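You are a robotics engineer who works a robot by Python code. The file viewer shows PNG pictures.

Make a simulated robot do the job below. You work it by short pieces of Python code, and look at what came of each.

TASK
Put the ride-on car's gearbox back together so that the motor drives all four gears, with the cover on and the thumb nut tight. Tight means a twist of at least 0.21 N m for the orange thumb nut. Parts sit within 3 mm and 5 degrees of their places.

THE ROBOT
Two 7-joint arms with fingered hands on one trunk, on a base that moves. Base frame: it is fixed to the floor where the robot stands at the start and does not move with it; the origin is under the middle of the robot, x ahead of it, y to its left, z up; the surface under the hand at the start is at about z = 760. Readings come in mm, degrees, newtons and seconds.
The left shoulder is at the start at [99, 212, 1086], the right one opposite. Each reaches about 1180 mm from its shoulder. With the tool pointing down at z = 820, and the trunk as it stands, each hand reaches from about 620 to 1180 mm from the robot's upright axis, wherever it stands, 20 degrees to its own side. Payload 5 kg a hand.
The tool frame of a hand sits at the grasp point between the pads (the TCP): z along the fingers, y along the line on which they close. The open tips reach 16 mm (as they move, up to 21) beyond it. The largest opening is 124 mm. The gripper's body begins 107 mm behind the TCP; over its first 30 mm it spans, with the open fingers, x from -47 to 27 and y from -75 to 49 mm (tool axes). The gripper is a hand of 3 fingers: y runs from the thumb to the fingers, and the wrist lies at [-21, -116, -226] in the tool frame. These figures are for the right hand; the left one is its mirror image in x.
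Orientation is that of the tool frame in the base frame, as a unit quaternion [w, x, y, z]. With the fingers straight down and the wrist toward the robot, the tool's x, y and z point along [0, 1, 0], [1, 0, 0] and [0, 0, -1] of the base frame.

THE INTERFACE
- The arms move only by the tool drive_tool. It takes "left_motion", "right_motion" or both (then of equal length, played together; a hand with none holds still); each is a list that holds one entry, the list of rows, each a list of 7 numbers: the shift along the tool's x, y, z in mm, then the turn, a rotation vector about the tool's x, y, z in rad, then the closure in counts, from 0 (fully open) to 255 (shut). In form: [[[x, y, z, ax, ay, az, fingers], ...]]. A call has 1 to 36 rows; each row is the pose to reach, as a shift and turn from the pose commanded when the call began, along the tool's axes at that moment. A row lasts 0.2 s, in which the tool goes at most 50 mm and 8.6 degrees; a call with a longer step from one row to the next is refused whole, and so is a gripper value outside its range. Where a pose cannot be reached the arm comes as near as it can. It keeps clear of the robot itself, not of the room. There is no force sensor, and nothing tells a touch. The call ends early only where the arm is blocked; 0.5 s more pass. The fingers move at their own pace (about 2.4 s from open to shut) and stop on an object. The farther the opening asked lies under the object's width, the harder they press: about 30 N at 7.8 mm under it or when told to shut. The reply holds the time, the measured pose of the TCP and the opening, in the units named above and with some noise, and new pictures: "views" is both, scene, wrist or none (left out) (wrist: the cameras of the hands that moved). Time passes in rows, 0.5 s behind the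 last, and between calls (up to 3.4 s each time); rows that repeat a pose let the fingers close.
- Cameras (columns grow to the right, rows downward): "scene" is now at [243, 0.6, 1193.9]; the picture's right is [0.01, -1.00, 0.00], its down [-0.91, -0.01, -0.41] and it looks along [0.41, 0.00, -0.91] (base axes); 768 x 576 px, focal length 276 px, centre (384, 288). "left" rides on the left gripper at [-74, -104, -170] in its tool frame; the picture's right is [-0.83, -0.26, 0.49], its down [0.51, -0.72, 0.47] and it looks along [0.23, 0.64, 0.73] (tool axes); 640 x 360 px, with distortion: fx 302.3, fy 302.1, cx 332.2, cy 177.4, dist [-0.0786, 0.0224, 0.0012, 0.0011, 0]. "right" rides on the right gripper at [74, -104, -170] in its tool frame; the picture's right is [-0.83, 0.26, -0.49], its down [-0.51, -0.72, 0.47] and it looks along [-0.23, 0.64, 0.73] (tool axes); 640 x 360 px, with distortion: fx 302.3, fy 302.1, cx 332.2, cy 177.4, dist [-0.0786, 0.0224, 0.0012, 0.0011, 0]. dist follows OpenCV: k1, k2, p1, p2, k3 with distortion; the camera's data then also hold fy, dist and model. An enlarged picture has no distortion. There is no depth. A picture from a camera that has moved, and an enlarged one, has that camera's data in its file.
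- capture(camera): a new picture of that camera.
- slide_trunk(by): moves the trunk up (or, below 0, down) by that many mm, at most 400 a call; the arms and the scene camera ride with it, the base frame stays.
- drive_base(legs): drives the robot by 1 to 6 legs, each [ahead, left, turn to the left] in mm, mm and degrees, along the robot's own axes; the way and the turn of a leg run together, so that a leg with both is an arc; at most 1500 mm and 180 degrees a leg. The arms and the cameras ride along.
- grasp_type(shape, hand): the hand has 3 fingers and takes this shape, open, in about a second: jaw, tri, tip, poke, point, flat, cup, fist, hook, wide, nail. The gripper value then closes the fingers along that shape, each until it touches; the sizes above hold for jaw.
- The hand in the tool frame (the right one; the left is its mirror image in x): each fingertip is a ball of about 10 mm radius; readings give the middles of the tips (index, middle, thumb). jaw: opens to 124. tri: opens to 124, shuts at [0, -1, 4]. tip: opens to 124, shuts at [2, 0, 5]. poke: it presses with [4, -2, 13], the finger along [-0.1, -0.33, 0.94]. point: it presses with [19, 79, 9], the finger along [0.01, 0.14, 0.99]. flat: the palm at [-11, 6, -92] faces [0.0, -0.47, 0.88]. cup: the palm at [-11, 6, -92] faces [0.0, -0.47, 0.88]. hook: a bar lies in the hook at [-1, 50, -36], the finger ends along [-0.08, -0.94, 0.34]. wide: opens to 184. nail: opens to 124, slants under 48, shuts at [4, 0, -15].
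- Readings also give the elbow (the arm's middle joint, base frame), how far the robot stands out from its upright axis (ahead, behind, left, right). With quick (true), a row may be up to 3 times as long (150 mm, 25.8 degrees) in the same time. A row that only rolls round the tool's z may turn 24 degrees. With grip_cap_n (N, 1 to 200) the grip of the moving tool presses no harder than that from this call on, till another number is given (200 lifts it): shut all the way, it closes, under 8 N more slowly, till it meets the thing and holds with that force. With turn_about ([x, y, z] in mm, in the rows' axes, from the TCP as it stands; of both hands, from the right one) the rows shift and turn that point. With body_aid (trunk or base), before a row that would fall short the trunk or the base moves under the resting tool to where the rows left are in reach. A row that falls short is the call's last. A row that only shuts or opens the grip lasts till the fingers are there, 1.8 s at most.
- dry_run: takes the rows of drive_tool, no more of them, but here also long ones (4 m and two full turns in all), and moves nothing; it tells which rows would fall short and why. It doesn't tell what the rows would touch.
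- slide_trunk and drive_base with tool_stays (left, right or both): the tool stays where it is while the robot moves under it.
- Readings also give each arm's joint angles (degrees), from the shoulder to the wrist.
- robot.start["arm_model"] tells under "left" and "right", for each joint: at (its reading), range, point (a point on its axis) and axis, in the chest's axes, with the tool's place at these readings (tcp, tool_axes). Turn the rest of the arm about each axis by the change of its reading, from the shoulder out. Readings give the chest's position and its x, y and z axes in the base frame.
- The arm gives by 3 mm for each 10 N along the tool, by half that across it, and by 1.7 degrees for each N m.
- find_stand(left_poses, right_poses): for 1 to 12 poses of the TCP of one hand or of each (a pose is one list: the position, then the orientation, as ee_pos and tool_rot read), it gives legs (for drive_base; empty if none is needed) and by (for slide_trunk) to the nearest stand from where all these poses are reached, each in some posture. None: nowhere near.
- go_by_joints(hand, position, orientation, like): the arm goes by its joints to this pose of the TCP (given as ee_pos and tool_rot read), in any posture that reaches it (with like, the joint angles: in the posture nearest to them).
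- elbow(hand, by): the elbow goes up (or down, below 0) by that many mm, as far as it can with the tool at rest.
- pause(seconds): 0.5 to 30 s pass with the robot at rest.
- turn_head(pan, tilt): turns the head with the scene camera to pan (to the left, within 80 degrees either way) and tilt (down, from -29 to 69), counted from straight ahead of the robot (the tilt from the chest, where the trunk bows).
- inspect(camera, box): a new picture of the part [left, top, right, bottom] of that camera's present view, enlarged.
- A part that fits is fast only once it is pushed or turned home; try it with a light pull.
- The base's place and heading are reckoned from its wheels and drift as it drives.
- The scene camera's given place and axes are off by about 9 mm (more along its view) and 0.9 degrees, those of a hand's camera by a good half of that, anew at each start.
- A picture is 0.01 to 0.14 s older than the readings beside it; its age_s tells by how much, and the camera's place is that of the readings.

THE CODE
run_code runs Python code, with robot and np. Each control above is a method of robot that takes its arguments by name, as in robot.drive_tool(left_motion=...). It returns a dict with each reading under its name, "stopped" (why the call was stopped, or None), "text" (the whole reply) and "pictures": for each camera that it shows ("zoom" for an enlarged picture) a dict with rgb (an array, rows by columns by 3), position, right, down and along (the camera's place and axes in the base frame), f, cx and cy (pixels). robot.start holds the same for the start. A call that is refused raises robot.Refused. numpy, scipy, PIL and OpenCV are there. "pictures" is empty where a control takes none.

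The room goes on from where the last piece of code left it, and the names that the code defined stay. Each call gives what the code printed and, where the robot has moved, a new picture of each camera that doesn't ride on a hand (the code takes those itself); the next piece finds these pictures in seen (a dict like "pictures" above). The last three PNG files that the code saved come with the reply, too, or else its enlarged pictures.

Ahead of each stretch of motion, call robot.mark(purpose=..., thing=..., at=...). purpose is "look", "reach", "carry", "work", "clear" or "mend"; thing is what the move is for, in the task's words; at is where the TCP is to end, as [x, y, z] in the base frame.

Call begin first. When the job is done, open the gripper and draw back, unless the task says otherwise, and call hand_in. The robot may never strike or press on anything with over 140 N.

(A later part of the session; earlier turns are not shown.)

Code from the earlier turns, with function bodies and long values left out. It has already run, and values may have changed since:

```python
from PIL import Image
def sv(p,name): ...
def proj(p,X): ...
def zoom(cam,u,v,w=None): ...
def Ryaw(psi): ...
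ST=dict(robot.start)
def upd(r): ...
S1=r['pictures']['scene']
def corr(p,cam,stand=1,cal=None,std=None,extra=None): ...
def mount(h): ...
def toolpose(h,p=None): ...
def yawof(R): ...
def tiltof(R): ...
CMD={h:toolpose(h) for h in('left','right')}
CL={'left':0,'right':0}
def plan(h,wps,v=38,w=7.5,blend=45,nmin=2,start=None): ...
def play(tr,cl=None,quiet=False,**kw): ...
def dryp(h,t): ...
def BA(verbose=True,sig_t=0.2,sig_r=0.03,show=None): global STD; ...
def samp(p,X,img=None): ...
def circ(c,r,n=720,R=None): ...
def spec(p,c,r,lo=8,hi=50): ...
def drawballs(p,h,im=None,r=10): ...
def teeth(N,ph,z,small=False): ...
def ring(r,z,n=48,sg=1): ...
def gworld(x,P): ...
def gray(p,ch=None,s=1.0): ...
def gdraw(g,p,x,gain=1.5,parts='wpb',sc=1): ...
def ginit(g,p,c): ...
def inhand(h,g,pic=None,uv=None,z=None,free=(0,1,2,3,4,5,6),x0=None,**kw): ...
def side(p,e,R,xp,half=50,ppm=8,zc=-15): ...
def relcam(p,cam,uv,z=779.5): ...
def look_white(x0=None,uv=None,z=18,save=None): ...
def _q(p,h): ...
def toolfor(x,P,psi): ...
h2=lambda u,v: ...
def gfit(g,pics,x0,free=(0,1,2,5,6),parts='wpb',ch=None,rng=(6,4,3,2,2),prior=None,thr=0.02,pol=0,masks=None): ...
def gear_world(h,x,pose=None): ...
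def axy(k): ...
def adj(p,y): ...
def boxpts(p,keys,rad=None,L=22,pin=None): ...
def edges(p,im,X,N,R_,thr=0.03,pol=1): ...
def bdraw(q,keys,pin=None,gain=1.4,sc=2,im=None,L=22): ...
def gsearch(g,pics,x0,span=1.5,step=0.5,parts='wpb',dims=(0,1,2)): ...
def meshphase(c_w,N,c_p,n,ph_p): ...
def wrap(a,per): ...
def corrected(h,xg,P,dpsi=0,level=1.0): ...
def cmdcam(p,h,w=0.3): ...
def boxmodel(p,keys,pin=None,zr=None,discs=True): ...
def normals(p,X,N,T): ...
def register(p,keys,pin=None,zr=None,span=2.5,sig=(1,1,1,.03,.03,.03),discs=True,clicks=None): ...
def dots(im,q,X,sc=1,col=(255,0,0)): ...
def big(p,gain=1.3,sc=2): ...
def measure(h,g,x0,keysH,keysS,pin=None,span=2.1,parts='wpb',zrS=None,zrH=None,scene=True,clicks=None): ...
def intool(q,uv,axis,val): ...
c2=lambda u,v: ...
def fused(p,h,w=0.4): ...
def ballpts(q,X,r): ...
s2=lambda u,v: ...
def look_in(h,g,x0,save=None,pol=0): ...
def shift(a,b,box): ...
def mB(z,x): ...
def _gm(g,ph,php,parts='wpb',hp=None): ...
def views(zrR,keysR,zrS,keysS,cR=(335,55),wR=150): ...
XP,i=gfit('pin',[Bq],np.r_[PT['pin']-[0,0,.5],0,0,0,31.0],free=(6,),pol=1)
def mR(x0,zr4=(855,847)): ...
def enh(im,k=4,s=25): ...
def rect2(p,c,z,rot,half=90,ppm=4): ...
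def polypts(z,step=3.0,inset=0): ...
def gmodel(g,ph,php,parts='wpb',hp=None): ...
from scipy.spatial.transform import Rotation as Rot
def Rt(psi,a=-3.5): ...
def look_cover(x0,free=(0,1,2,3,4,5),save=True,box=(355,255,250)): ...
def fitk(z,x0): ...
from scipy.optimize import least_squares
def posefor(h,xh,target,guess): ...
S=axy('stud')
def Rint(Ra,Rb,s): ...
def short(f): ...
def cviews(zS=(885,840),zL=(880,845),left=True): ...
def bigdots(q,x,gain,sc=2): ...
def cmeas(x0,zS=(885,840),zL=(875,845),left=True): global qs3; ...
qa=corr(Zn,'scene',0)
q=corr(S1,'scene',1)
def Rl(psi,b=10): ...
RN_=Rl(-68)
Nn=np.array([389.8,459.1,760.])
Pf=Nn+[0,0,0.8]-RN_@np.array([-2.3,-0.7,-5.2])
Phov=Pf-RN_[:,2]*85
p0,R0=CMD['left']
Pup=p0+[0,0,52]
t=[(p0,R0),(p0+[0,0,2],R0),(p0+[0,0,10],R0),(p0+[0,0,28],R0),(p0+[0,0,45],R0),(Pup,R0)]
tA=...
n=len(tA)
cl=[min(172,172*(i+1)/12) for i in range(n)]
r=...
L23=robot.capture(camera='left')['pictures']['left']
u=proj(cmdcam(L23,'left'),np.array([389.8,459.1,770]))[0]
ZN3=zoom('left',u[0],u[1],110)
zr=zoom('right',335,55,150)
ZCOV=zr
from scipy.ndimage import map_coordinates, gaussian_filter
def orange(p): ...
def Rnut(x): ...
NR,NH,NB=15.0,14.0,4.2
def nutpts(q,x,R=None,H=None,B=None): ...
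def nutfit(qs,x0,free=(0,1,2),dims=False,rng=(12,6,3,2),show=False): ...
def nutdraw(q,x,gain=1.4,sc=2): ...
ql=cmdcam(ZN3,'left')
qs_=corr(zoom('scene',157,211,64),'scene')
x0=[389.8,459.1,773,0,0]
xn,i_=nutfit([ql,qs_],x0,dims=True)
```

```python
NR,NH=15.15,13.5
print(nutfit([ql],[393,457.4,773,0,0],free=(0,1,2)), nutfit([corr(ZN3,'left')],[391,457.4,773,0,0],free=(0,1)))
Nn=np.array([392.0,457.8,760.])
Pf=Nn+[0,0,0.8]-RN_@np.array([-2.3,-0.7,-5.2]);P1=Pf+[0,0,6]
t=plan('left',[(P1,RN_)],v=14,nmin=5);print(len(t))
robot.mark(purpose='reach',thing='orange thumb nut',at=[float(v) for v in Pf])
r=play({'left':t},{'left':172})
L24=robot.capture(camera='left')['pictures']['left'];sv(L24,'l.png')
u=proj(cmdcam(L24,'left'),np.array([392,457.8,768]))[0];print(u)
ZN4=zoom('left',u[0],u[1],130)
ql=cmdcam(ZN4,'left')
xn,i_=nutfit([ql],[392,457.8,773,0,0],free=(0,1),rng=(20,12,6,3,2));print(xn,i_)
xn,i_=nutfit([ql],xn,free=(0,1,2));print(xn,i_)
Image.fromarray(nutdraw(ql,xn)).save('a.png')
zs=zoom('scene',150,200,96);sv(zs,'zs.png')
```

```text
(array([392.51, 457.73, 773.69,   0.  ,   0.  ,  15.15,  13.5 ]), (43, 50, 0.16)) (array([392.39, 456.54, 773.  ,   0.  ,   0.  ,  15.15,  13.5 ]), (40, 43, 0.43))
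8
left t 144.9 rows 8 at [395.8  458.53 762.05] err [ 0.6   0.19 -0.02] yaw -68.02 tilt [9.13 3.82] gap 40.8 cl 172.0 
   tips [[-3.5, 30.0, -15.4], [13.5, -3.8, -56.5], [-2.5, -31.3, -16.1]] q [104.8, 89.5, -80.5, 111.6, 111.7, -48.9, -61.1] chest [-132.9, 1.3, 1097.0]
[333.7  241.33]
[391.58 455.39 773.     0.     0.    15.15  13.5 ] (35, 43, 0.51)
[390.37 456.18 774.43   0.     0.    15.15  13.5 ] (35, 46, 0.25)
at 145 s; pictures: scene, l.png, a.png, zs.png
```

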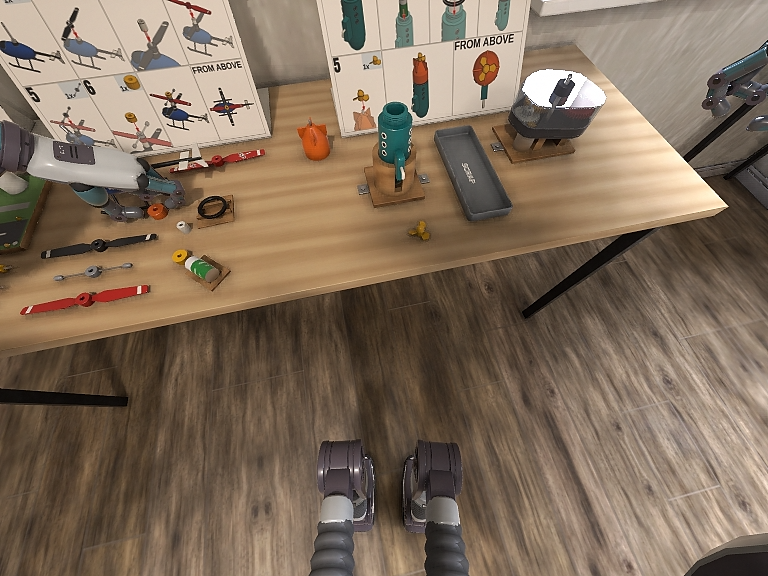

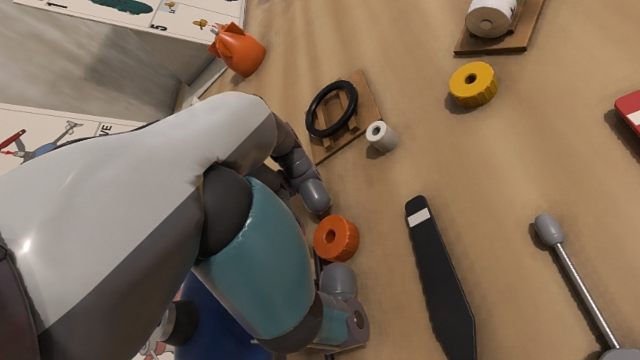

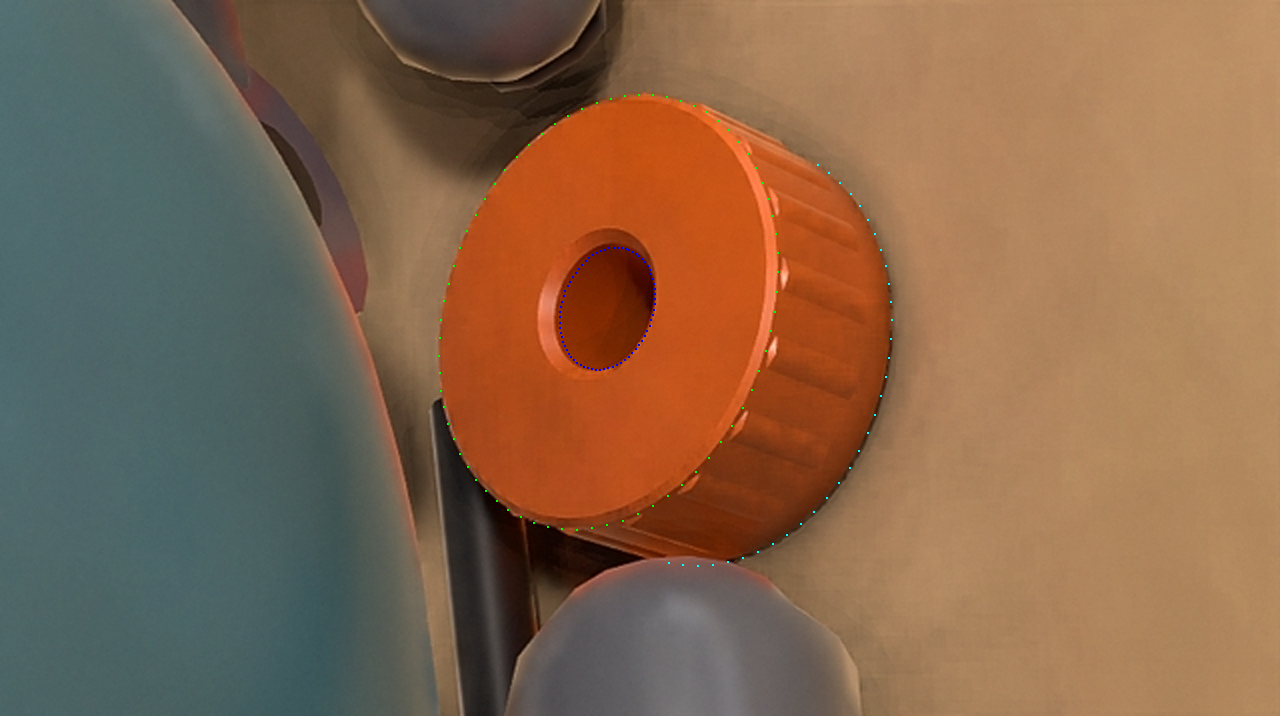

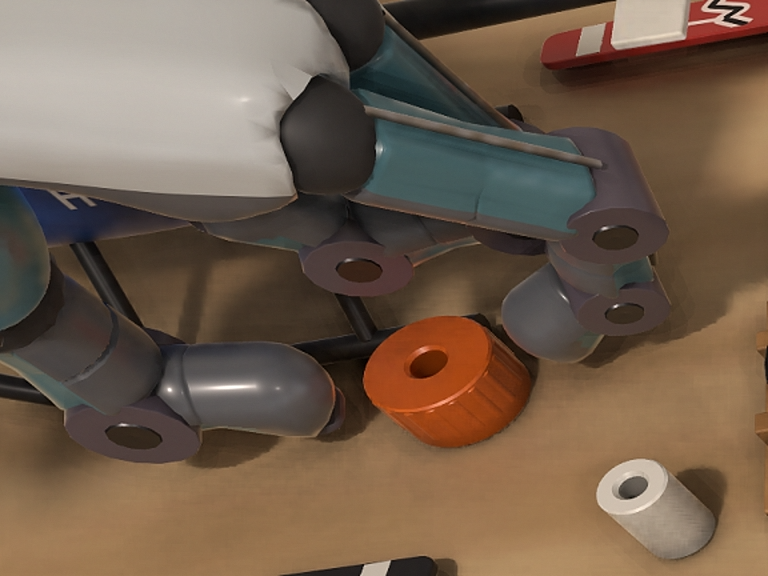

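```python
A_=np.array([390.9,455.8,0])
Pz=760.3+0.9-(RN_@np.array([-2.3,-0.7,-5.2]))[2]
Pf=A_-RN_@np.array([-2.7,-0.7,-10]);Pf[2]=Pz
print(CMD['left'][0],Pf)
p0=CMD['left'][0]
t=[(p0+(Pf-p0)*np.array([a,a,b]),RN_) for a,b in ((.5,.25),(.9,.6),(1,.9),(1,1),(1,1))]
r=play({'left':t},{'left':[174,177,180,182,182]})
ZN5=zoom('left',333,236,130);ql=cmdcam(ZN5,'left')
xn,i_=nutfit([ql],[390.9,455.8,773.8,0,0],free=(0,1,2),rng=(20,12,6,3,2));print(xn,i_)
def intool(P,h='left'):
    p,R=CMD[h];return R.T@(np.array(P)-p)
print('top',intool(xn[:3]),'mid',intool(xn[:3]-[0,0,8]),'bottom',intool(xn[:3]-[0,0,13.5]))
Image.fromarray(nutdraw(ql,xn)).save('a.png')
zs=zoom('scene',157,211,64);sv(zs,'zs.png')
```

```text
[395.2  458.34 762.08] [395.24 456.8  756.48]
left t 146.3 rows 5 at [395.96 458.04 757.31] err [0.72 1.25 0.83] yaw -67.93 tilt [9.01 3.9 ] gap 35.8 cl 182.0 
   tips [[-3.7, 27.1, -15.1], [13.5, -3.8, -56.5], [-3.3, -28.7, -16.0]] q [104.5, 89.4, -80.7, 111.7, 111.4, -48.4, -61.0] chest [-132.8, 1.3, 1097.0]
[390.52 456.7  772.96   0.     0.    15.15  13.5 ] (43, 47, 0.34)
top [ -1.48  -1.68 -16.99] mid [-2.87 -1.68 -9.11] bottom [-3.83 -1.68 -3.7 ]
at 146 s; pictures: scene, a.png, zs.png
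```

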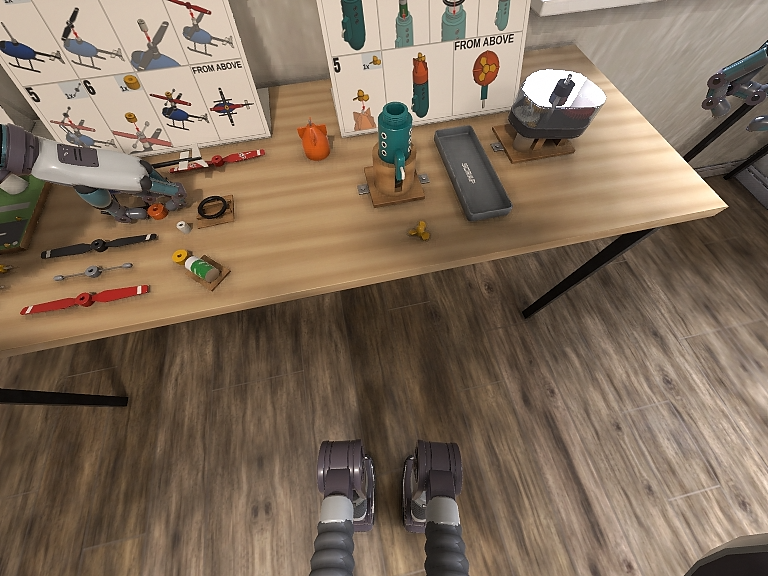

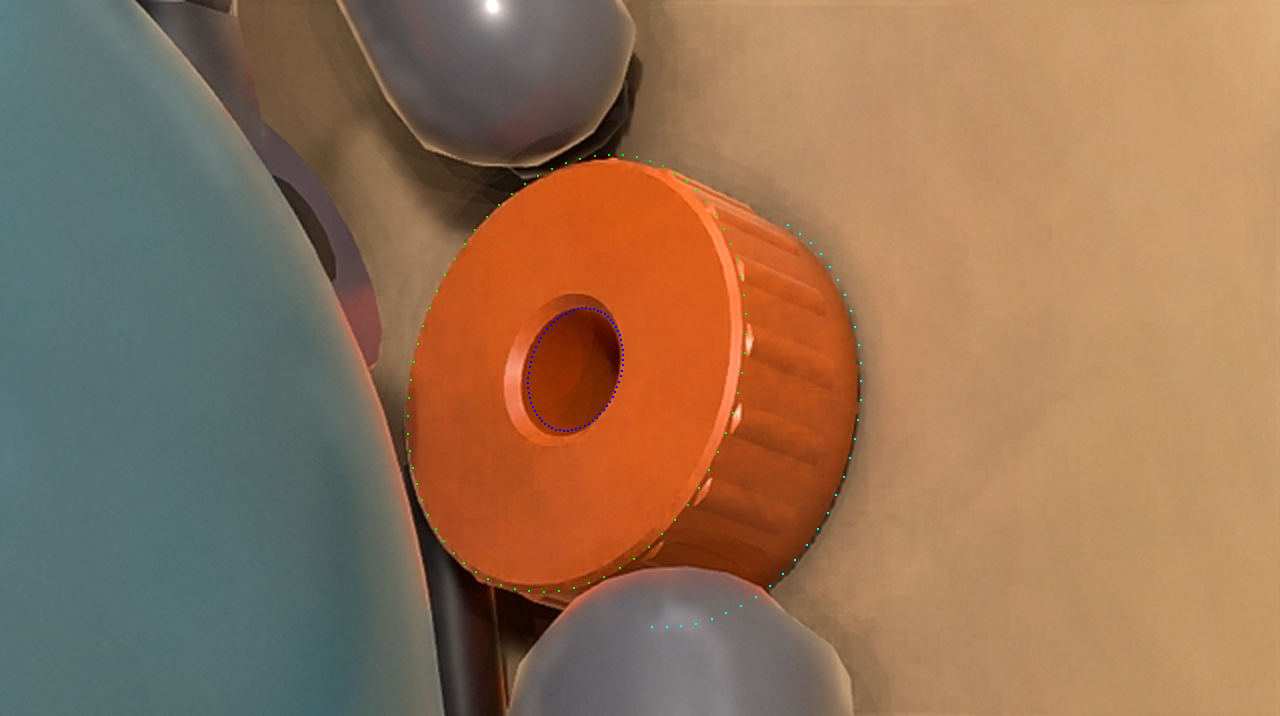

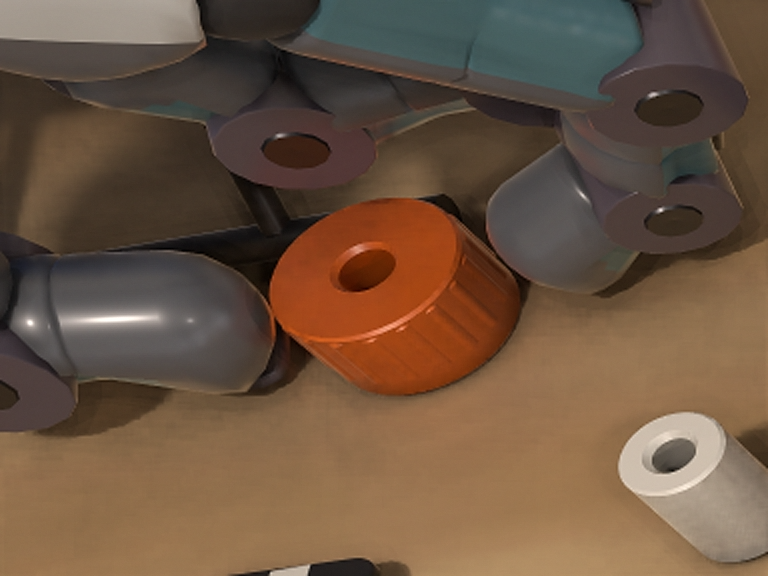

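```python
p0=CMD['left'][0]
P2=p0-0.7*RN_[:,1]+[0,0,-1.2]
t=[(P2,RN_)]*5
r=play({'left':t},{'left':[184,186,255,255,255]},grip_cap_n=15)
def nut_in(x0=None,save='a.png',free=(0,1,2,3,4),h='left',box=(333,236,130)):
    z=zoom(h,*box);q=_q(z,h)
    x,i_=nutfit([q],x0,free=(0,1,2),rng=(20,12,6,3))
    x,i_=nutfit([q],x,free=free,rng=(6,3,2))
    if save: Image.fromarray(nutdraw(q,x)).save(save)
    return x,i_
NHX,i_=nut_in([-0.8,-1.5,17.8,-10,0],free=(0,1,2));print(NHX,i_)
NHX2,i_=nut_in([-0.8,-1.5,17.8,10,0],free=(0,1,2),save='b.png');print(NHX2,i_)
zs=zoom('scene',157,211,64);sv(zs,'zs.png')
```

```text
left t 147.9 rows 5 at [395.49 459.78 757.31] err [0.51 2.33 2.03] yaw -67.94 tilt [9.09 3.8 ] gap 25.7 cl 255.0 
   tips [[-5.1, 22.2, -15.2], [12.6, -3.5, -70.0], [-3.1, -21.1, -17.5]] q [104.4, 89.4, -80.7, 111.5, 111.6, -48.3, -61.3] chest [-132.9, 1.2, 1097.0]
[  0.3   -1.56  18.63 -10.     0.    15.15  13.5 ] (31, 35, 0.25)
[ 5.03 -0.93 10.64 10.    0.   15.15 13.5 ] (21, 28, 0.5)
at 148 s; pictures: scene, a.png, b.png, zs.png
```

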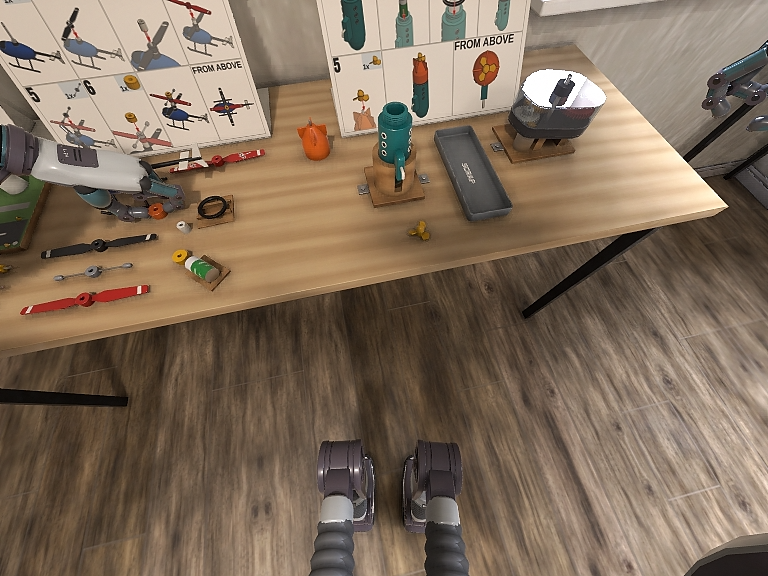

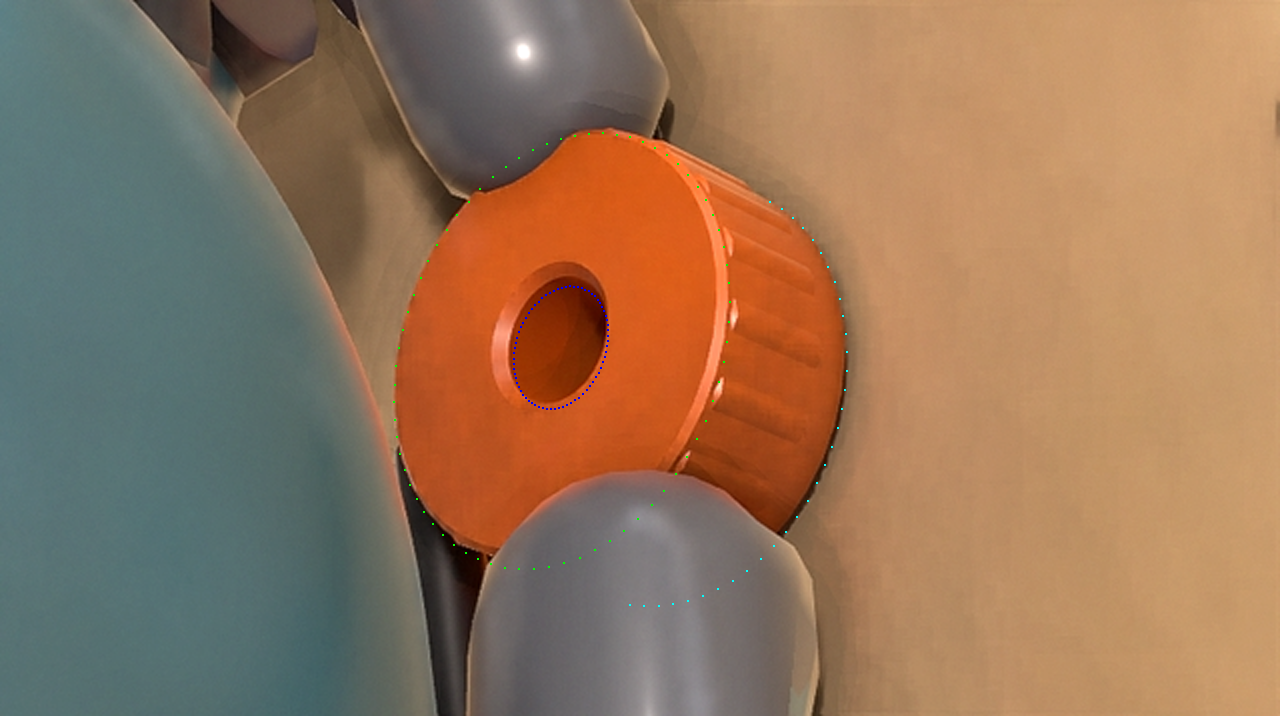

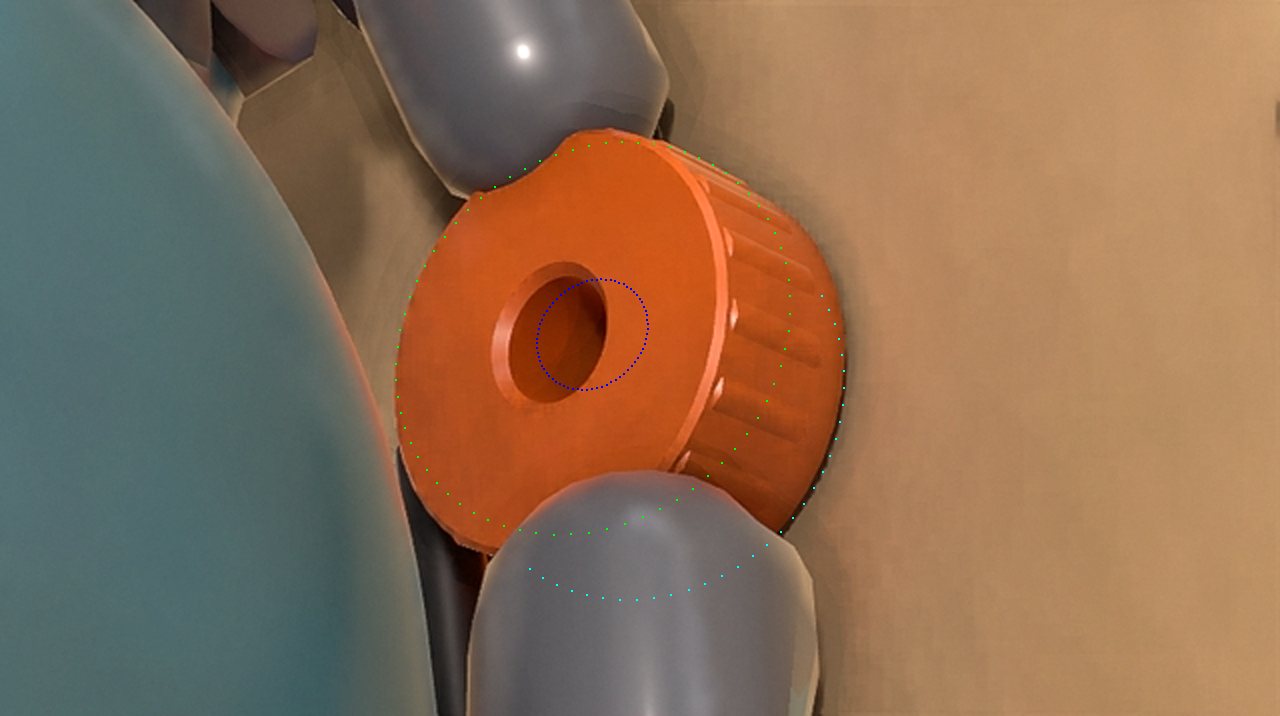

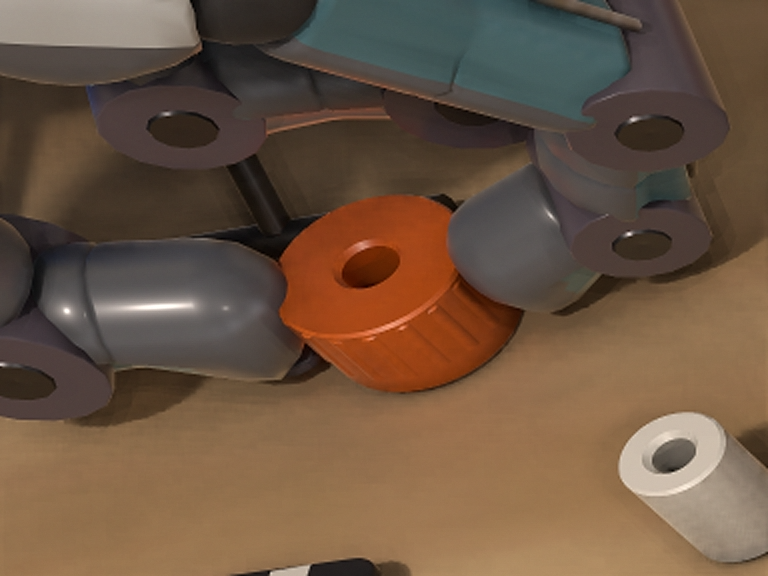

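```python
p0=CMD['left'][0]
away=-Ryaw(-77)[:,0]
t=[(p0+[0,0,d]+away*0.15*d,RN_) for d in (1.5,3,5.5,9,13,15)]
robot.mark(purpose='carry',thing='orange thumb nut',at=[float(v) for v in t[-1][0]])
r=play({'left':t},{'left':255})
NHX,i_=nut_in(NHX,free=(0,1,2,3,4));print(NHX,i_)
zs=zoom('scene',152,205,64);sv(zs,'zs.png')
```

```text
left t 149.4 rows 6 at [393.65 458.75 770.98] err [0.87 1.81 0.71] yaw -67.87 tilt [9.16 3.82] gap 25.3 cl 255.0 
   tips [[-5.1, 22.2, -15.2], [13.1, -3.2, -70.8], [-3.1, -21.1, -17.5]] q [104.9, 90.0, -79.6, 112.3, 111.6, -49.5, -60.4] chest [-132.9, 1.2, 1097.0]
[ 1.18 -1.27 17.13 -9.71 -0.54 15.15 13.5 ] (45, 46, 0.2)
at 149 s; pictures: scene, a.png, zs.png
```

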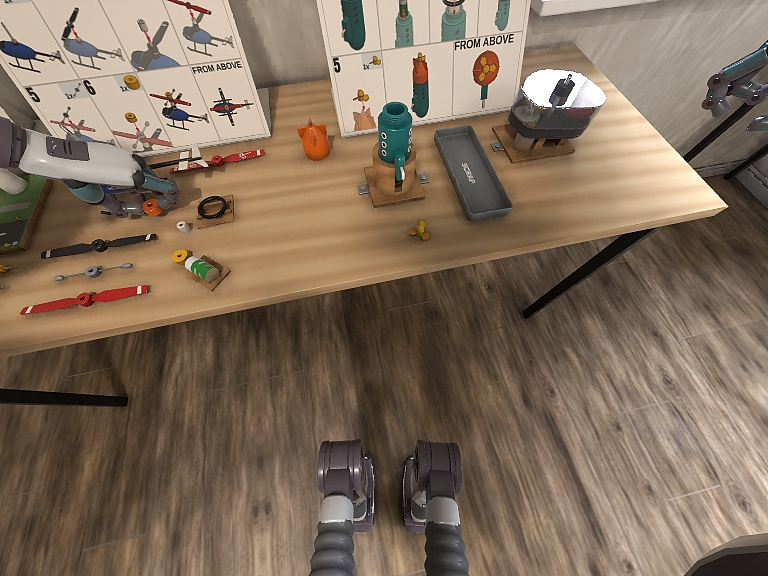

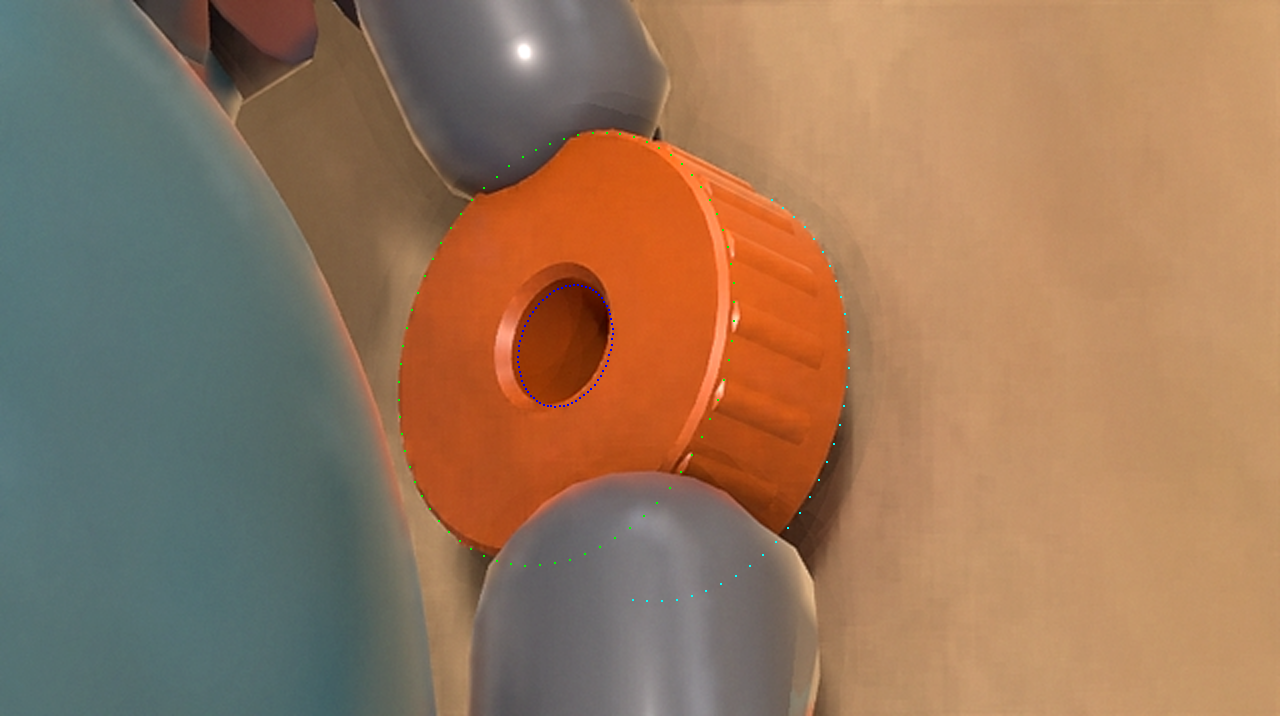

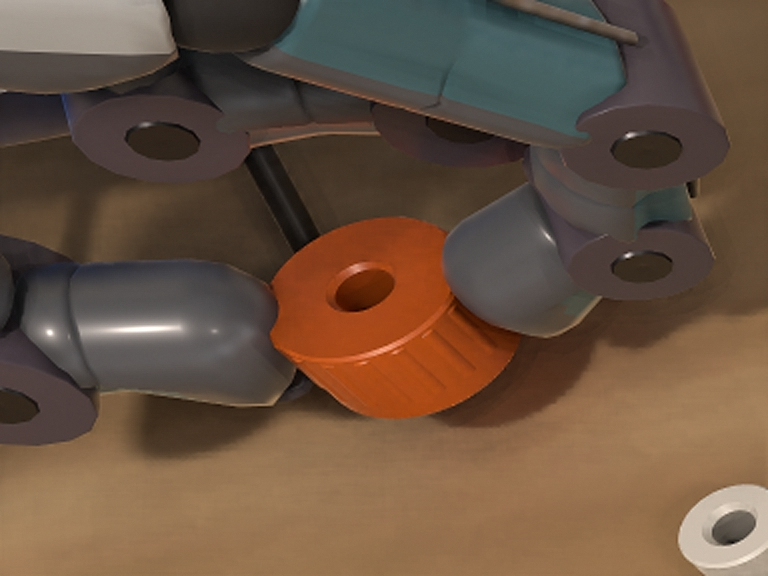

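```python
NHX=np.array([0.7,-1.4,17.9,-9.8,-0.3,15.15,13.5])
def Hm(R): return np.c_[R[:,1],R[:,0],-R[:,2]]
def nut_world(xh,pose):
    H=Hm(pose[1]);c=pose[0]+H@xh[:3];ax=H@Rnut(xh)[:,2];return c,ax
def nutpose(xh,c,psi):
    R=Ryaw(psi);ax=Hm(R)@Rnut(xh)[:,2]
    w=np.cross(ax,[0,0,1]);w=w/np.linalg.norm(w)*np.arccos(ax[2])
    R=Rot.from_rotvec(w).as_matrix()@R
    return np.array(c)-Hm(R)@xh[:3],R
print(nut_world(NHX,CMD['left']))
def carry_to(psi,ztop):
    p0,R0=CMD['left'];Pe,Re=nutpose(NHX,[S[0],S[1],ztop],psi)
    Ra=nutpose(NHX,[0,0,0],-68+(psi+68)*0.15)[1];Rb=nutpose(NHX,[0,0,0],-68+(psi+68)*0.6)[1]
    return plan('left',[(p0-R0[:,2]*75+[-4,-8,0],R0),(np.array([365,290,920.]),Ra),(np.array([450,0,975.]),Rb),(Pe+[-6,16,38],Re),(Pe+[0,0,10],Re),(Pe,Re)],v=38,w=7.5,blend=40)
for psi in (30,45,60):
    t=carry_to(psi,917);print(psi,len(t))
    tt=t[2::3]+[t[-1]]+[nutpose(NHX,[S[0],S[1],910],a) for a in np.arange(psi,-181,-15)]
    print(len(tt),len(t[2::3])+1);dryp('left',tt)
```

```text
(array([388.88, 454.61, 787.66]), array([-0.01,  0.  ,  1.  ]))
30 27
25 10
dry 25 left hand would fall short: row 24, 25 (row 24: joint 2 at its end (1 is at the shoulder); short by 1.0 mm and 10.0 degrees; no clear posture reaches the last pose from here; it does with the base 71.0 mm ahead and -71.0 to the left and the trunk moved by -150.0; it does with the tool turned by [0.0, -30.0, 5.0] degrees about the base axes; with body_aid the robot looks for a place from which the rows are in reach)
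45 27
26 10
dry 26 left hand would fall short: row 25, 26 (row 25: joint 2 at its end (1 is at the shoulder); short by 2.0 mm and 10.0 degrees; no clear posture reaches the last pose from here; it does with the base 71.0 mm ahead and -71.0 to the left and the trunk moved by -150.0; it does with the tool turned by [0.0, -30.0, 5.0] degrees about the base axes; with body_aid the robot looks for a place from which the rows are in reach)
60 27
27 10
dry 27 left hand would fall short: row 9, 10, 11, 12, 26, 27 (row 9: joint 2, 6 at its end (1 is at the shoulder); short by 31.0 mm and 3.0 degrees; no clear posture reaches the last pose from here; it does with the base 71.0 mm ahead and -71.0 to the left and the trunk moved by -150.0; it does with the tool turned by [0.0, -30.0, 5.0] degrees about the base axes; with body_aid the robot looks for a place from which the rows are in reach)
at 149 s; pictures: scene
```

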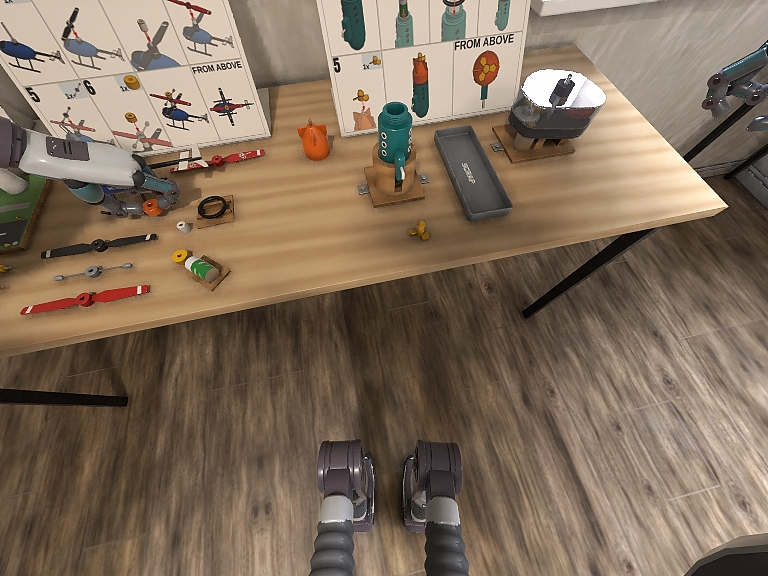

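```python
t=carry_to(30,917.5)
print(np.round([a[0] for a in t]))
robot.mark(purpose='carry',thing='orange thumb nut',at=[float(v) for v in t[-1][0]-[0,0,8]])
r=play({'left':t},{'left':255})
x_,i_=nut_in(NHX,free=(0,1,2,3,4));print(x_,i_)
zr=zoom('right',345,35,120);Image.fromarray(np.array(big(zr,1.5,2))).save('zr.png')
zs=zoom('scene',568,78,64);sv(zs,'zs.png')
```

```text
[[ 390.  455.  782.]
 [ 385.  451.  806.]
 [ 379.  439.  837.]
 [ 374.  414.  859.]
 [ 372.  381.  875.]
 [ 369.  348.  891.]
 [ 367.  315.  907.]
 [ 370.  281.  920.]
 [ 378.  247.  928.]
 [ 388.  212.  935.]
 [ 398.  177.  941.]
 [ 408.  143.  948.]
 [ 418.  108.  955.]
 [ 429.   73.  961.]
 [ 439.   38.  968.]
 [ 450.    4.  972.]
 [ 463.  -30.  971.]
 [ 477.  -64.  967.]
 [ 491.  -97.  963.]
 [ 506. -131.  959.]
 [ 520. -165.  954.]
 [ 534. -198.  950.]
 [ 549. -232.  946.]
 [ 563. -265.  942.]
 [ 576. -296.  932.]
 [ 580. -308.  912.]
 [ 581. -310.  900.]]
left t 155.5 rows 27 at [ 578.8  -309.92  900.06] err [-2.08 -0.28 -0.05] yaw 29.95 tilt [-5.36  8.55] gap 24.8 cl 255.0 
   tips [[-5.1, 22.2, -15.2], [12.5, -3.7, -71.4], [-4.0, -22.1, -16.5]] q [133.7, -18.5, -95.9, 54.7, 66.0, -103.2, 95.7] chest [-131.8, 0.7, 1097.1]
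[ 0.08 -2.25 17.13 -9.71 -1.09 15.15 13.5 ] (25, 25, 0.02)
at 155 s; pictures: scene, a.png, zr.png, zs.png
```

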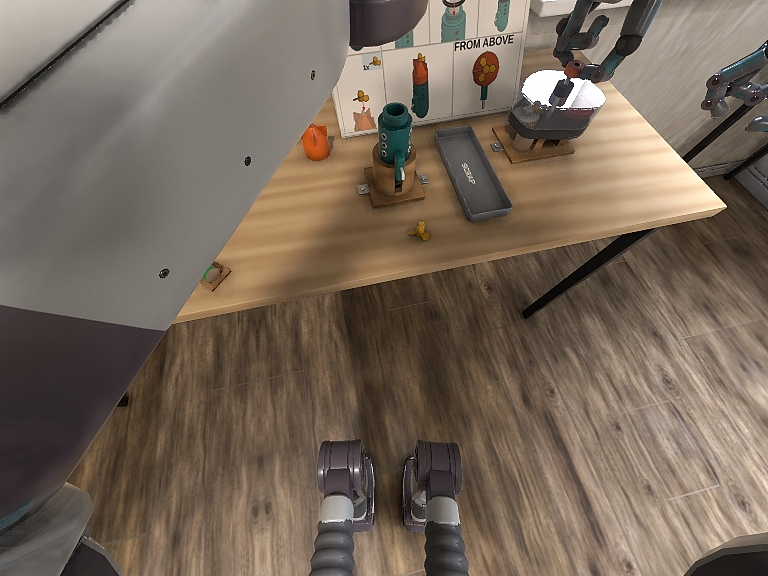

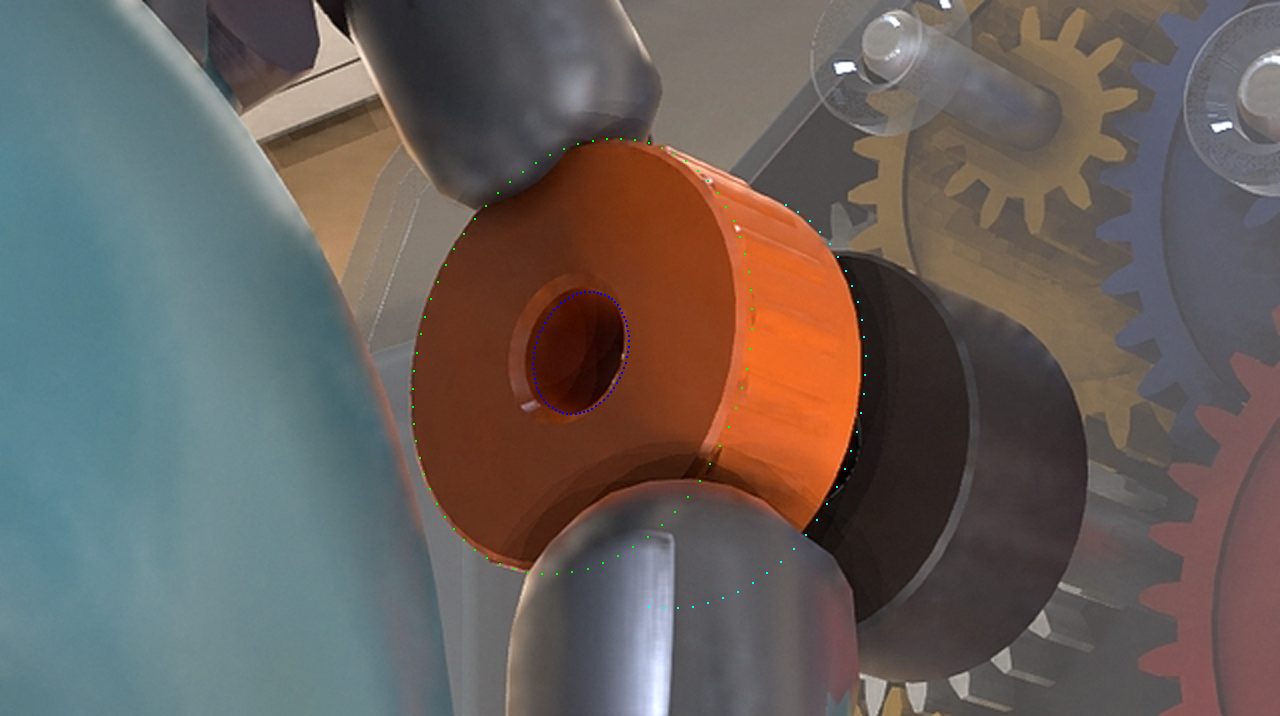

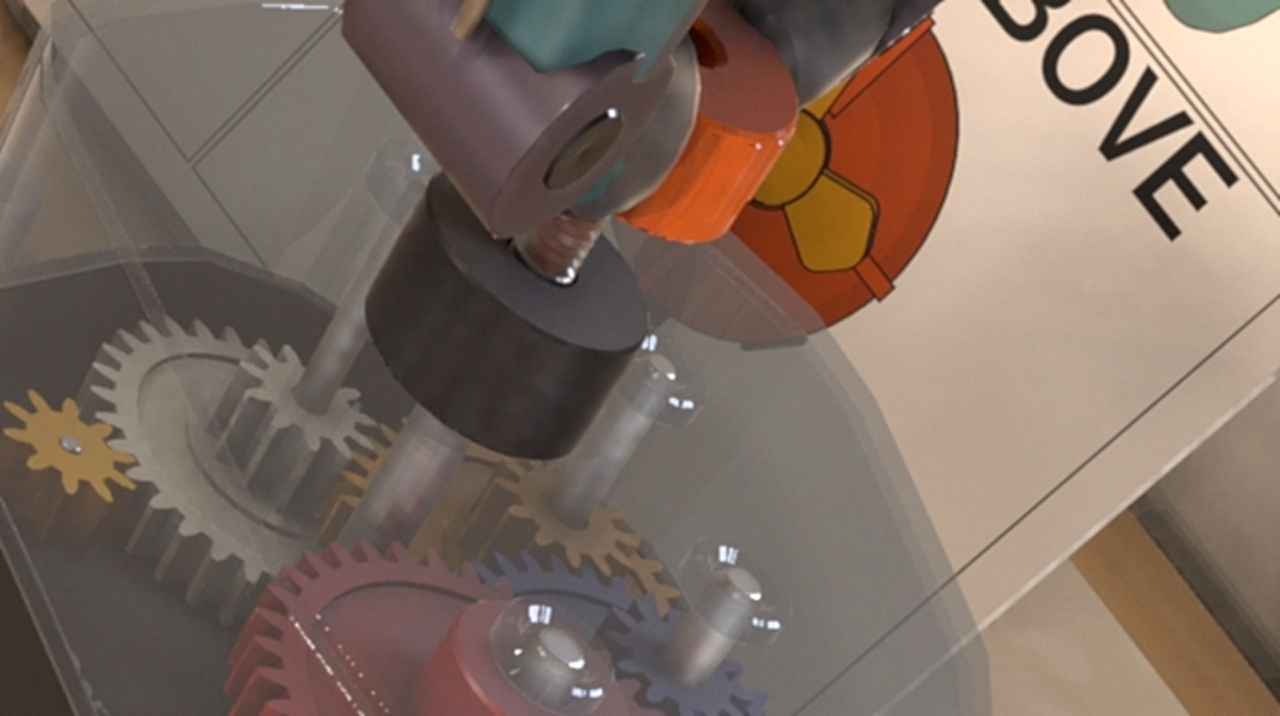

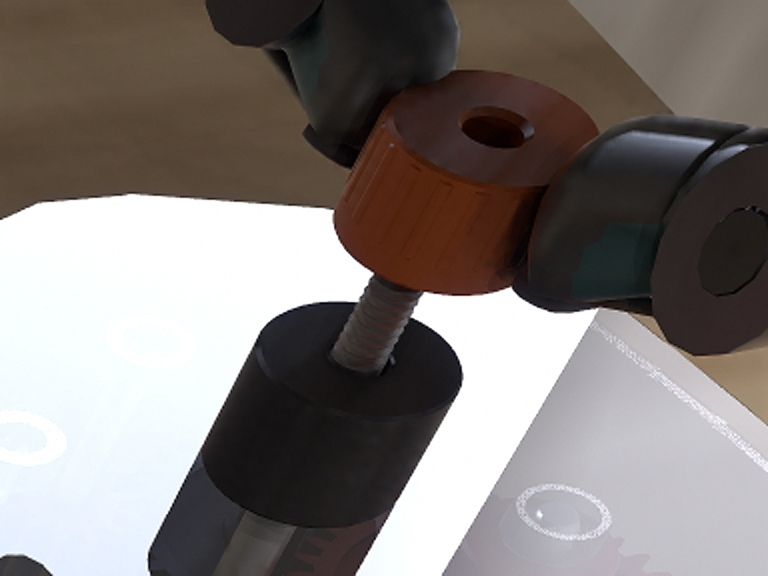

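```python
B0=cmdcam(ZCOV,'right')
y0,i0,_=register(B0,['1','2','3','4','stud'],XP,{'stud':(897,889),'4':(866,863)},span=2);print(y0,i0)
q0=adj(B0,y0)
Bs=corr(zoom('scene',560,95,110),'scene')
ys,i0,_=register(Bs,['stud'],None,{'stud':(896,888)},span=1.5);print(ys,i0)
xk=np.array([S[0],S[1],886.3,0,0,0.3,0,14.74])
print(gfit('cover',[q0],xk.copy(),free=(0,1),parts='p',thr=0.008))
print(gfit('cover',[q0],xk.copy(),free=(0,1,2,5),parts='wpb',thr=0.008))
print(gfit('cover',[Bs],xk.copy(),free=(0,1),parts='p',thr=0.008))
print(gfit('cover',[adj(Bs,ys)],xk.copy(),free=(0,1),parts='p',thr=0.008))
rr=gfit('cover',[q0,adj(Bs,ys)],xk.copy(),free=(0,1,2,5),parts='wpb',thr=0.008);print(rr)
rr2=gfit('cover',[q0,adj(Bs,ys)],xk.copy(),free=(0,1,2),parts='p',thr=0.008);print(rr2)
Image.fromarray(bigdots(q0,rr2[0],1.6,2)).save('a.png');Image.fromarray(bigdots(adj(Bs,ys),rr2[0],1.6,1)).save('b.png')
```

```text
[-0.02 -0.41 -0.49 -0.01 -0.01  0.01] {'1': '30/50', 'd1': '4/24', '2': '19/50', 'd2': '14/24', '3': '15/50', 'd3': '21/24', '4': '4/6', 'stud': '15/16', 'pin': '105/120'}
[ 0.02  0.11  0.   -0.    0.   -0.  ] {'stud': '14/16'}
(array([ 582.54, -314.03,  886.3 ,    0.  ,    0.  ,    0.3 ,    0.  ,   14.74]), (47, 90, 0.42))
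(array([ 584.13, -312.1 ,  885.04,    0.  ,    0.  ,   -0.09,    0.  ,   14.74]), (158, 362, 0.31))
(array([ 582.45, -312.87,  886.3 ,    0.  ,    0.  ,    0.3 ,    0.  ,   14.74]), (46, 90, 0.34))
(array([ 582.47, -312.75,  886.3 ,    0.  ,    0.  ,    0.3 ,    0.  ,   14.74]), (47, 90, 0.34))
(array([ 583.49, -313.05,  885.63,    0.  ,    0.  ,    0.1 ,    0.  ,   14.74]), (260, 724, 0.49))
(array([ 583.29, -313.26,  885.82,    0.  ,    0.  ,    0.3 ,    0.  ,   14.74]), (85, 180, 0.46))
at 155 s; pictures: a.png, b.png
```

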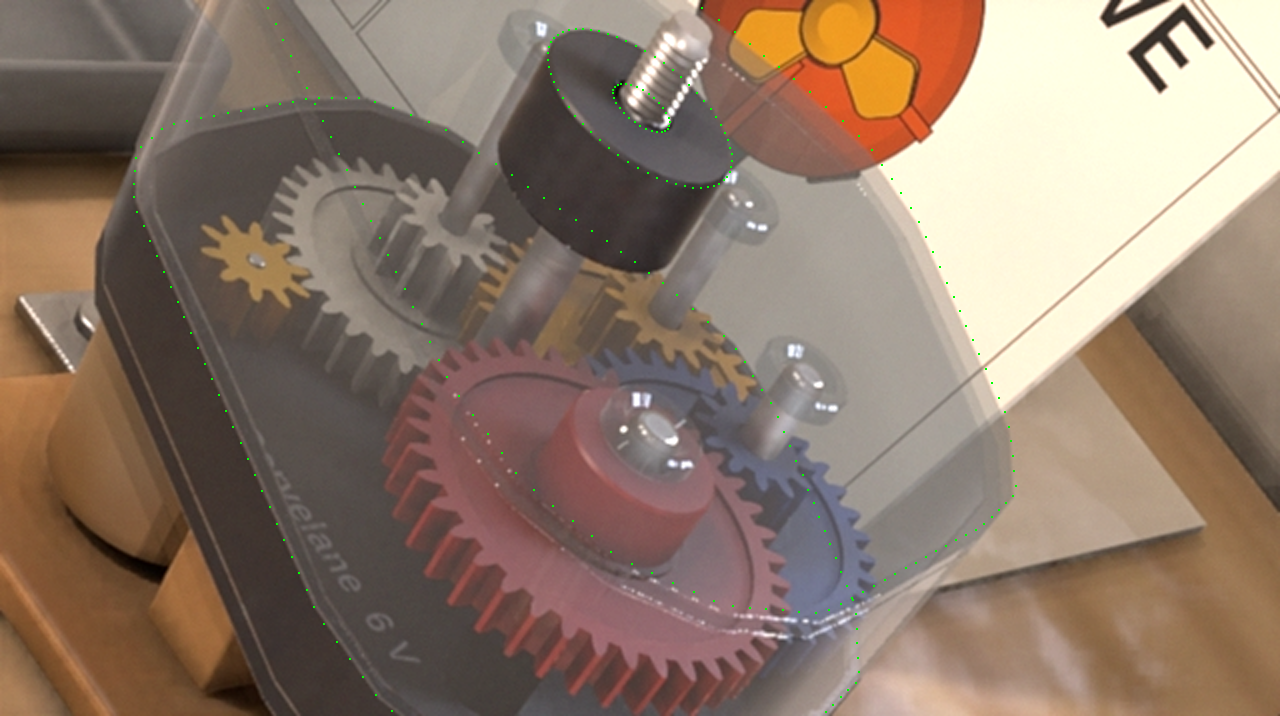

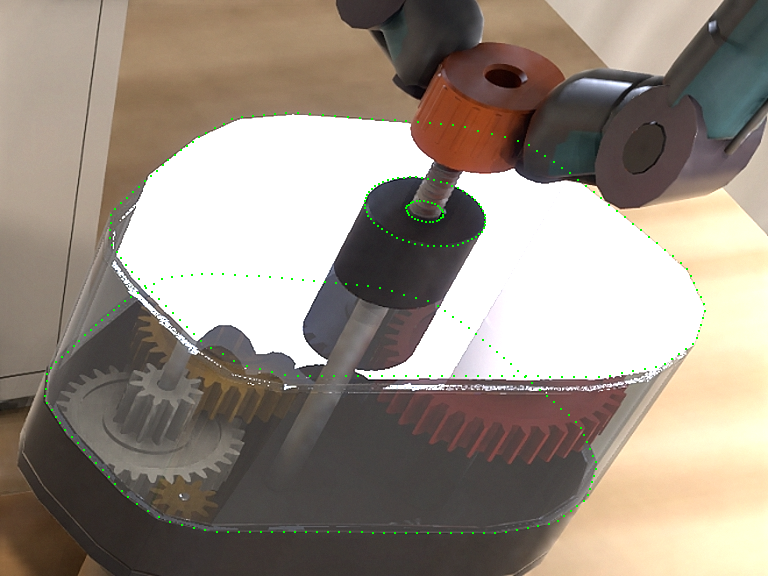

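```python
KN=np.array([583.5,-313.15,885.7,0,0,0.1,0,14.74])
def knobreg(q,rng=(8,5,3,2,2)):
    # knob silhouette (top rim + bottom rim), dark against the rest
    x=KN.copy()
    x=gsearch('cover',[q],x,span=3,step=0.5,parts='p',dims=(0,1))
    x=x[0] if isinstance(x,tuple) else x
    r_=gfit('cover',[q],np.array(x,float),free=(0,1),parts='p',thr=0.006,rng=(4,3,2,2))
    d=KN[:3]-r_[0][:3];q2=dict(q);q2['position']=q['position']+d
    return q2,d,r_[1]
def nviews(x0,free=(0,1,2),use='slr',draw=True):
    Q={}
    if 's' in use: Q['s']=corr(zoom('scene',566,83,64),'scene')
    if 'l' in use: Q['l']=cmdcam(zoom('left',350,243,150),'left')
    if 'r' in use: Q['r']=cmdcam(zoom('right',345,36,110),'right')
    for k in Q:
        Q[k],d,i_=knobreg(Q[k]);print(k,'reg',d,i_)
    for k in Q: print(k,nutfit([Q[k]],x0,free=(0,1),rng=(20,12,6,3,2)))
    x,i_=nutfit(list(Q.values()),x0,free=(0,1,2),rng=(30,20,12,6,3,2))
    if len(free)>3: x,i_=nutfit(list(Q.values()),x,free=free,rng=(6,3,2))
    print('all',x,i_)
    if draw:
        for k,q in Q.items():
            sc=1 if k=='s' else 2
            im=nutdraw(q,x,1.7,sc)
            a=np.arange(72)*np.pi/36
            for u in proj(q,KN[:3]+np.c_[np.cos(a),np.sin(a),0*a]*15):
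                i,j=int(round((u[1]+.5)*sc-.5)),int(round((u[0]+.5)*sc-.5))
                if 0<=i<im.shape[0]-1 and 0<=j<im.shape[1]-1: im[i:i+2,j:j+2]=(255,255,0)
            Image.fromarray(im).save('n%s.png'%k)
    return x,Q
xn,Q=nviews([582.5,-313,917.5,0,0],free=(0,1,2,3,4))
```

```text
s reg [0.12 0.37 0.  ] (46, 90, 0.51)
l reg [ 0.26 -2.97  0.  ] (38, 90, 0.25)
r reg [-1.38 -2.07  0.  ] (41, 90, 0.36)
s (array([ 580.59, -313.28,  917.5 ,    0.  ,    0.  ,   15.15,   13.5 ]), (14, 17, 0.3))
l (array([ 582.85, -317.23,  917.5 ,    0.  ,    0.  ,   15.15,   13.5 ]), (23, 23, 0.2))
r (array([ 580.57, -318.39,  917.5 ,    0.  ,    0.  ,   15.15,   13.5 ]), (5, 6, 0.21))
all [ 583.48 -315.72  915.36    0.13    2.81   15.15   13.5 ] (40, 45, 0.32)
at 155 s; pictures: ns.png, nl.png, nr.png
```

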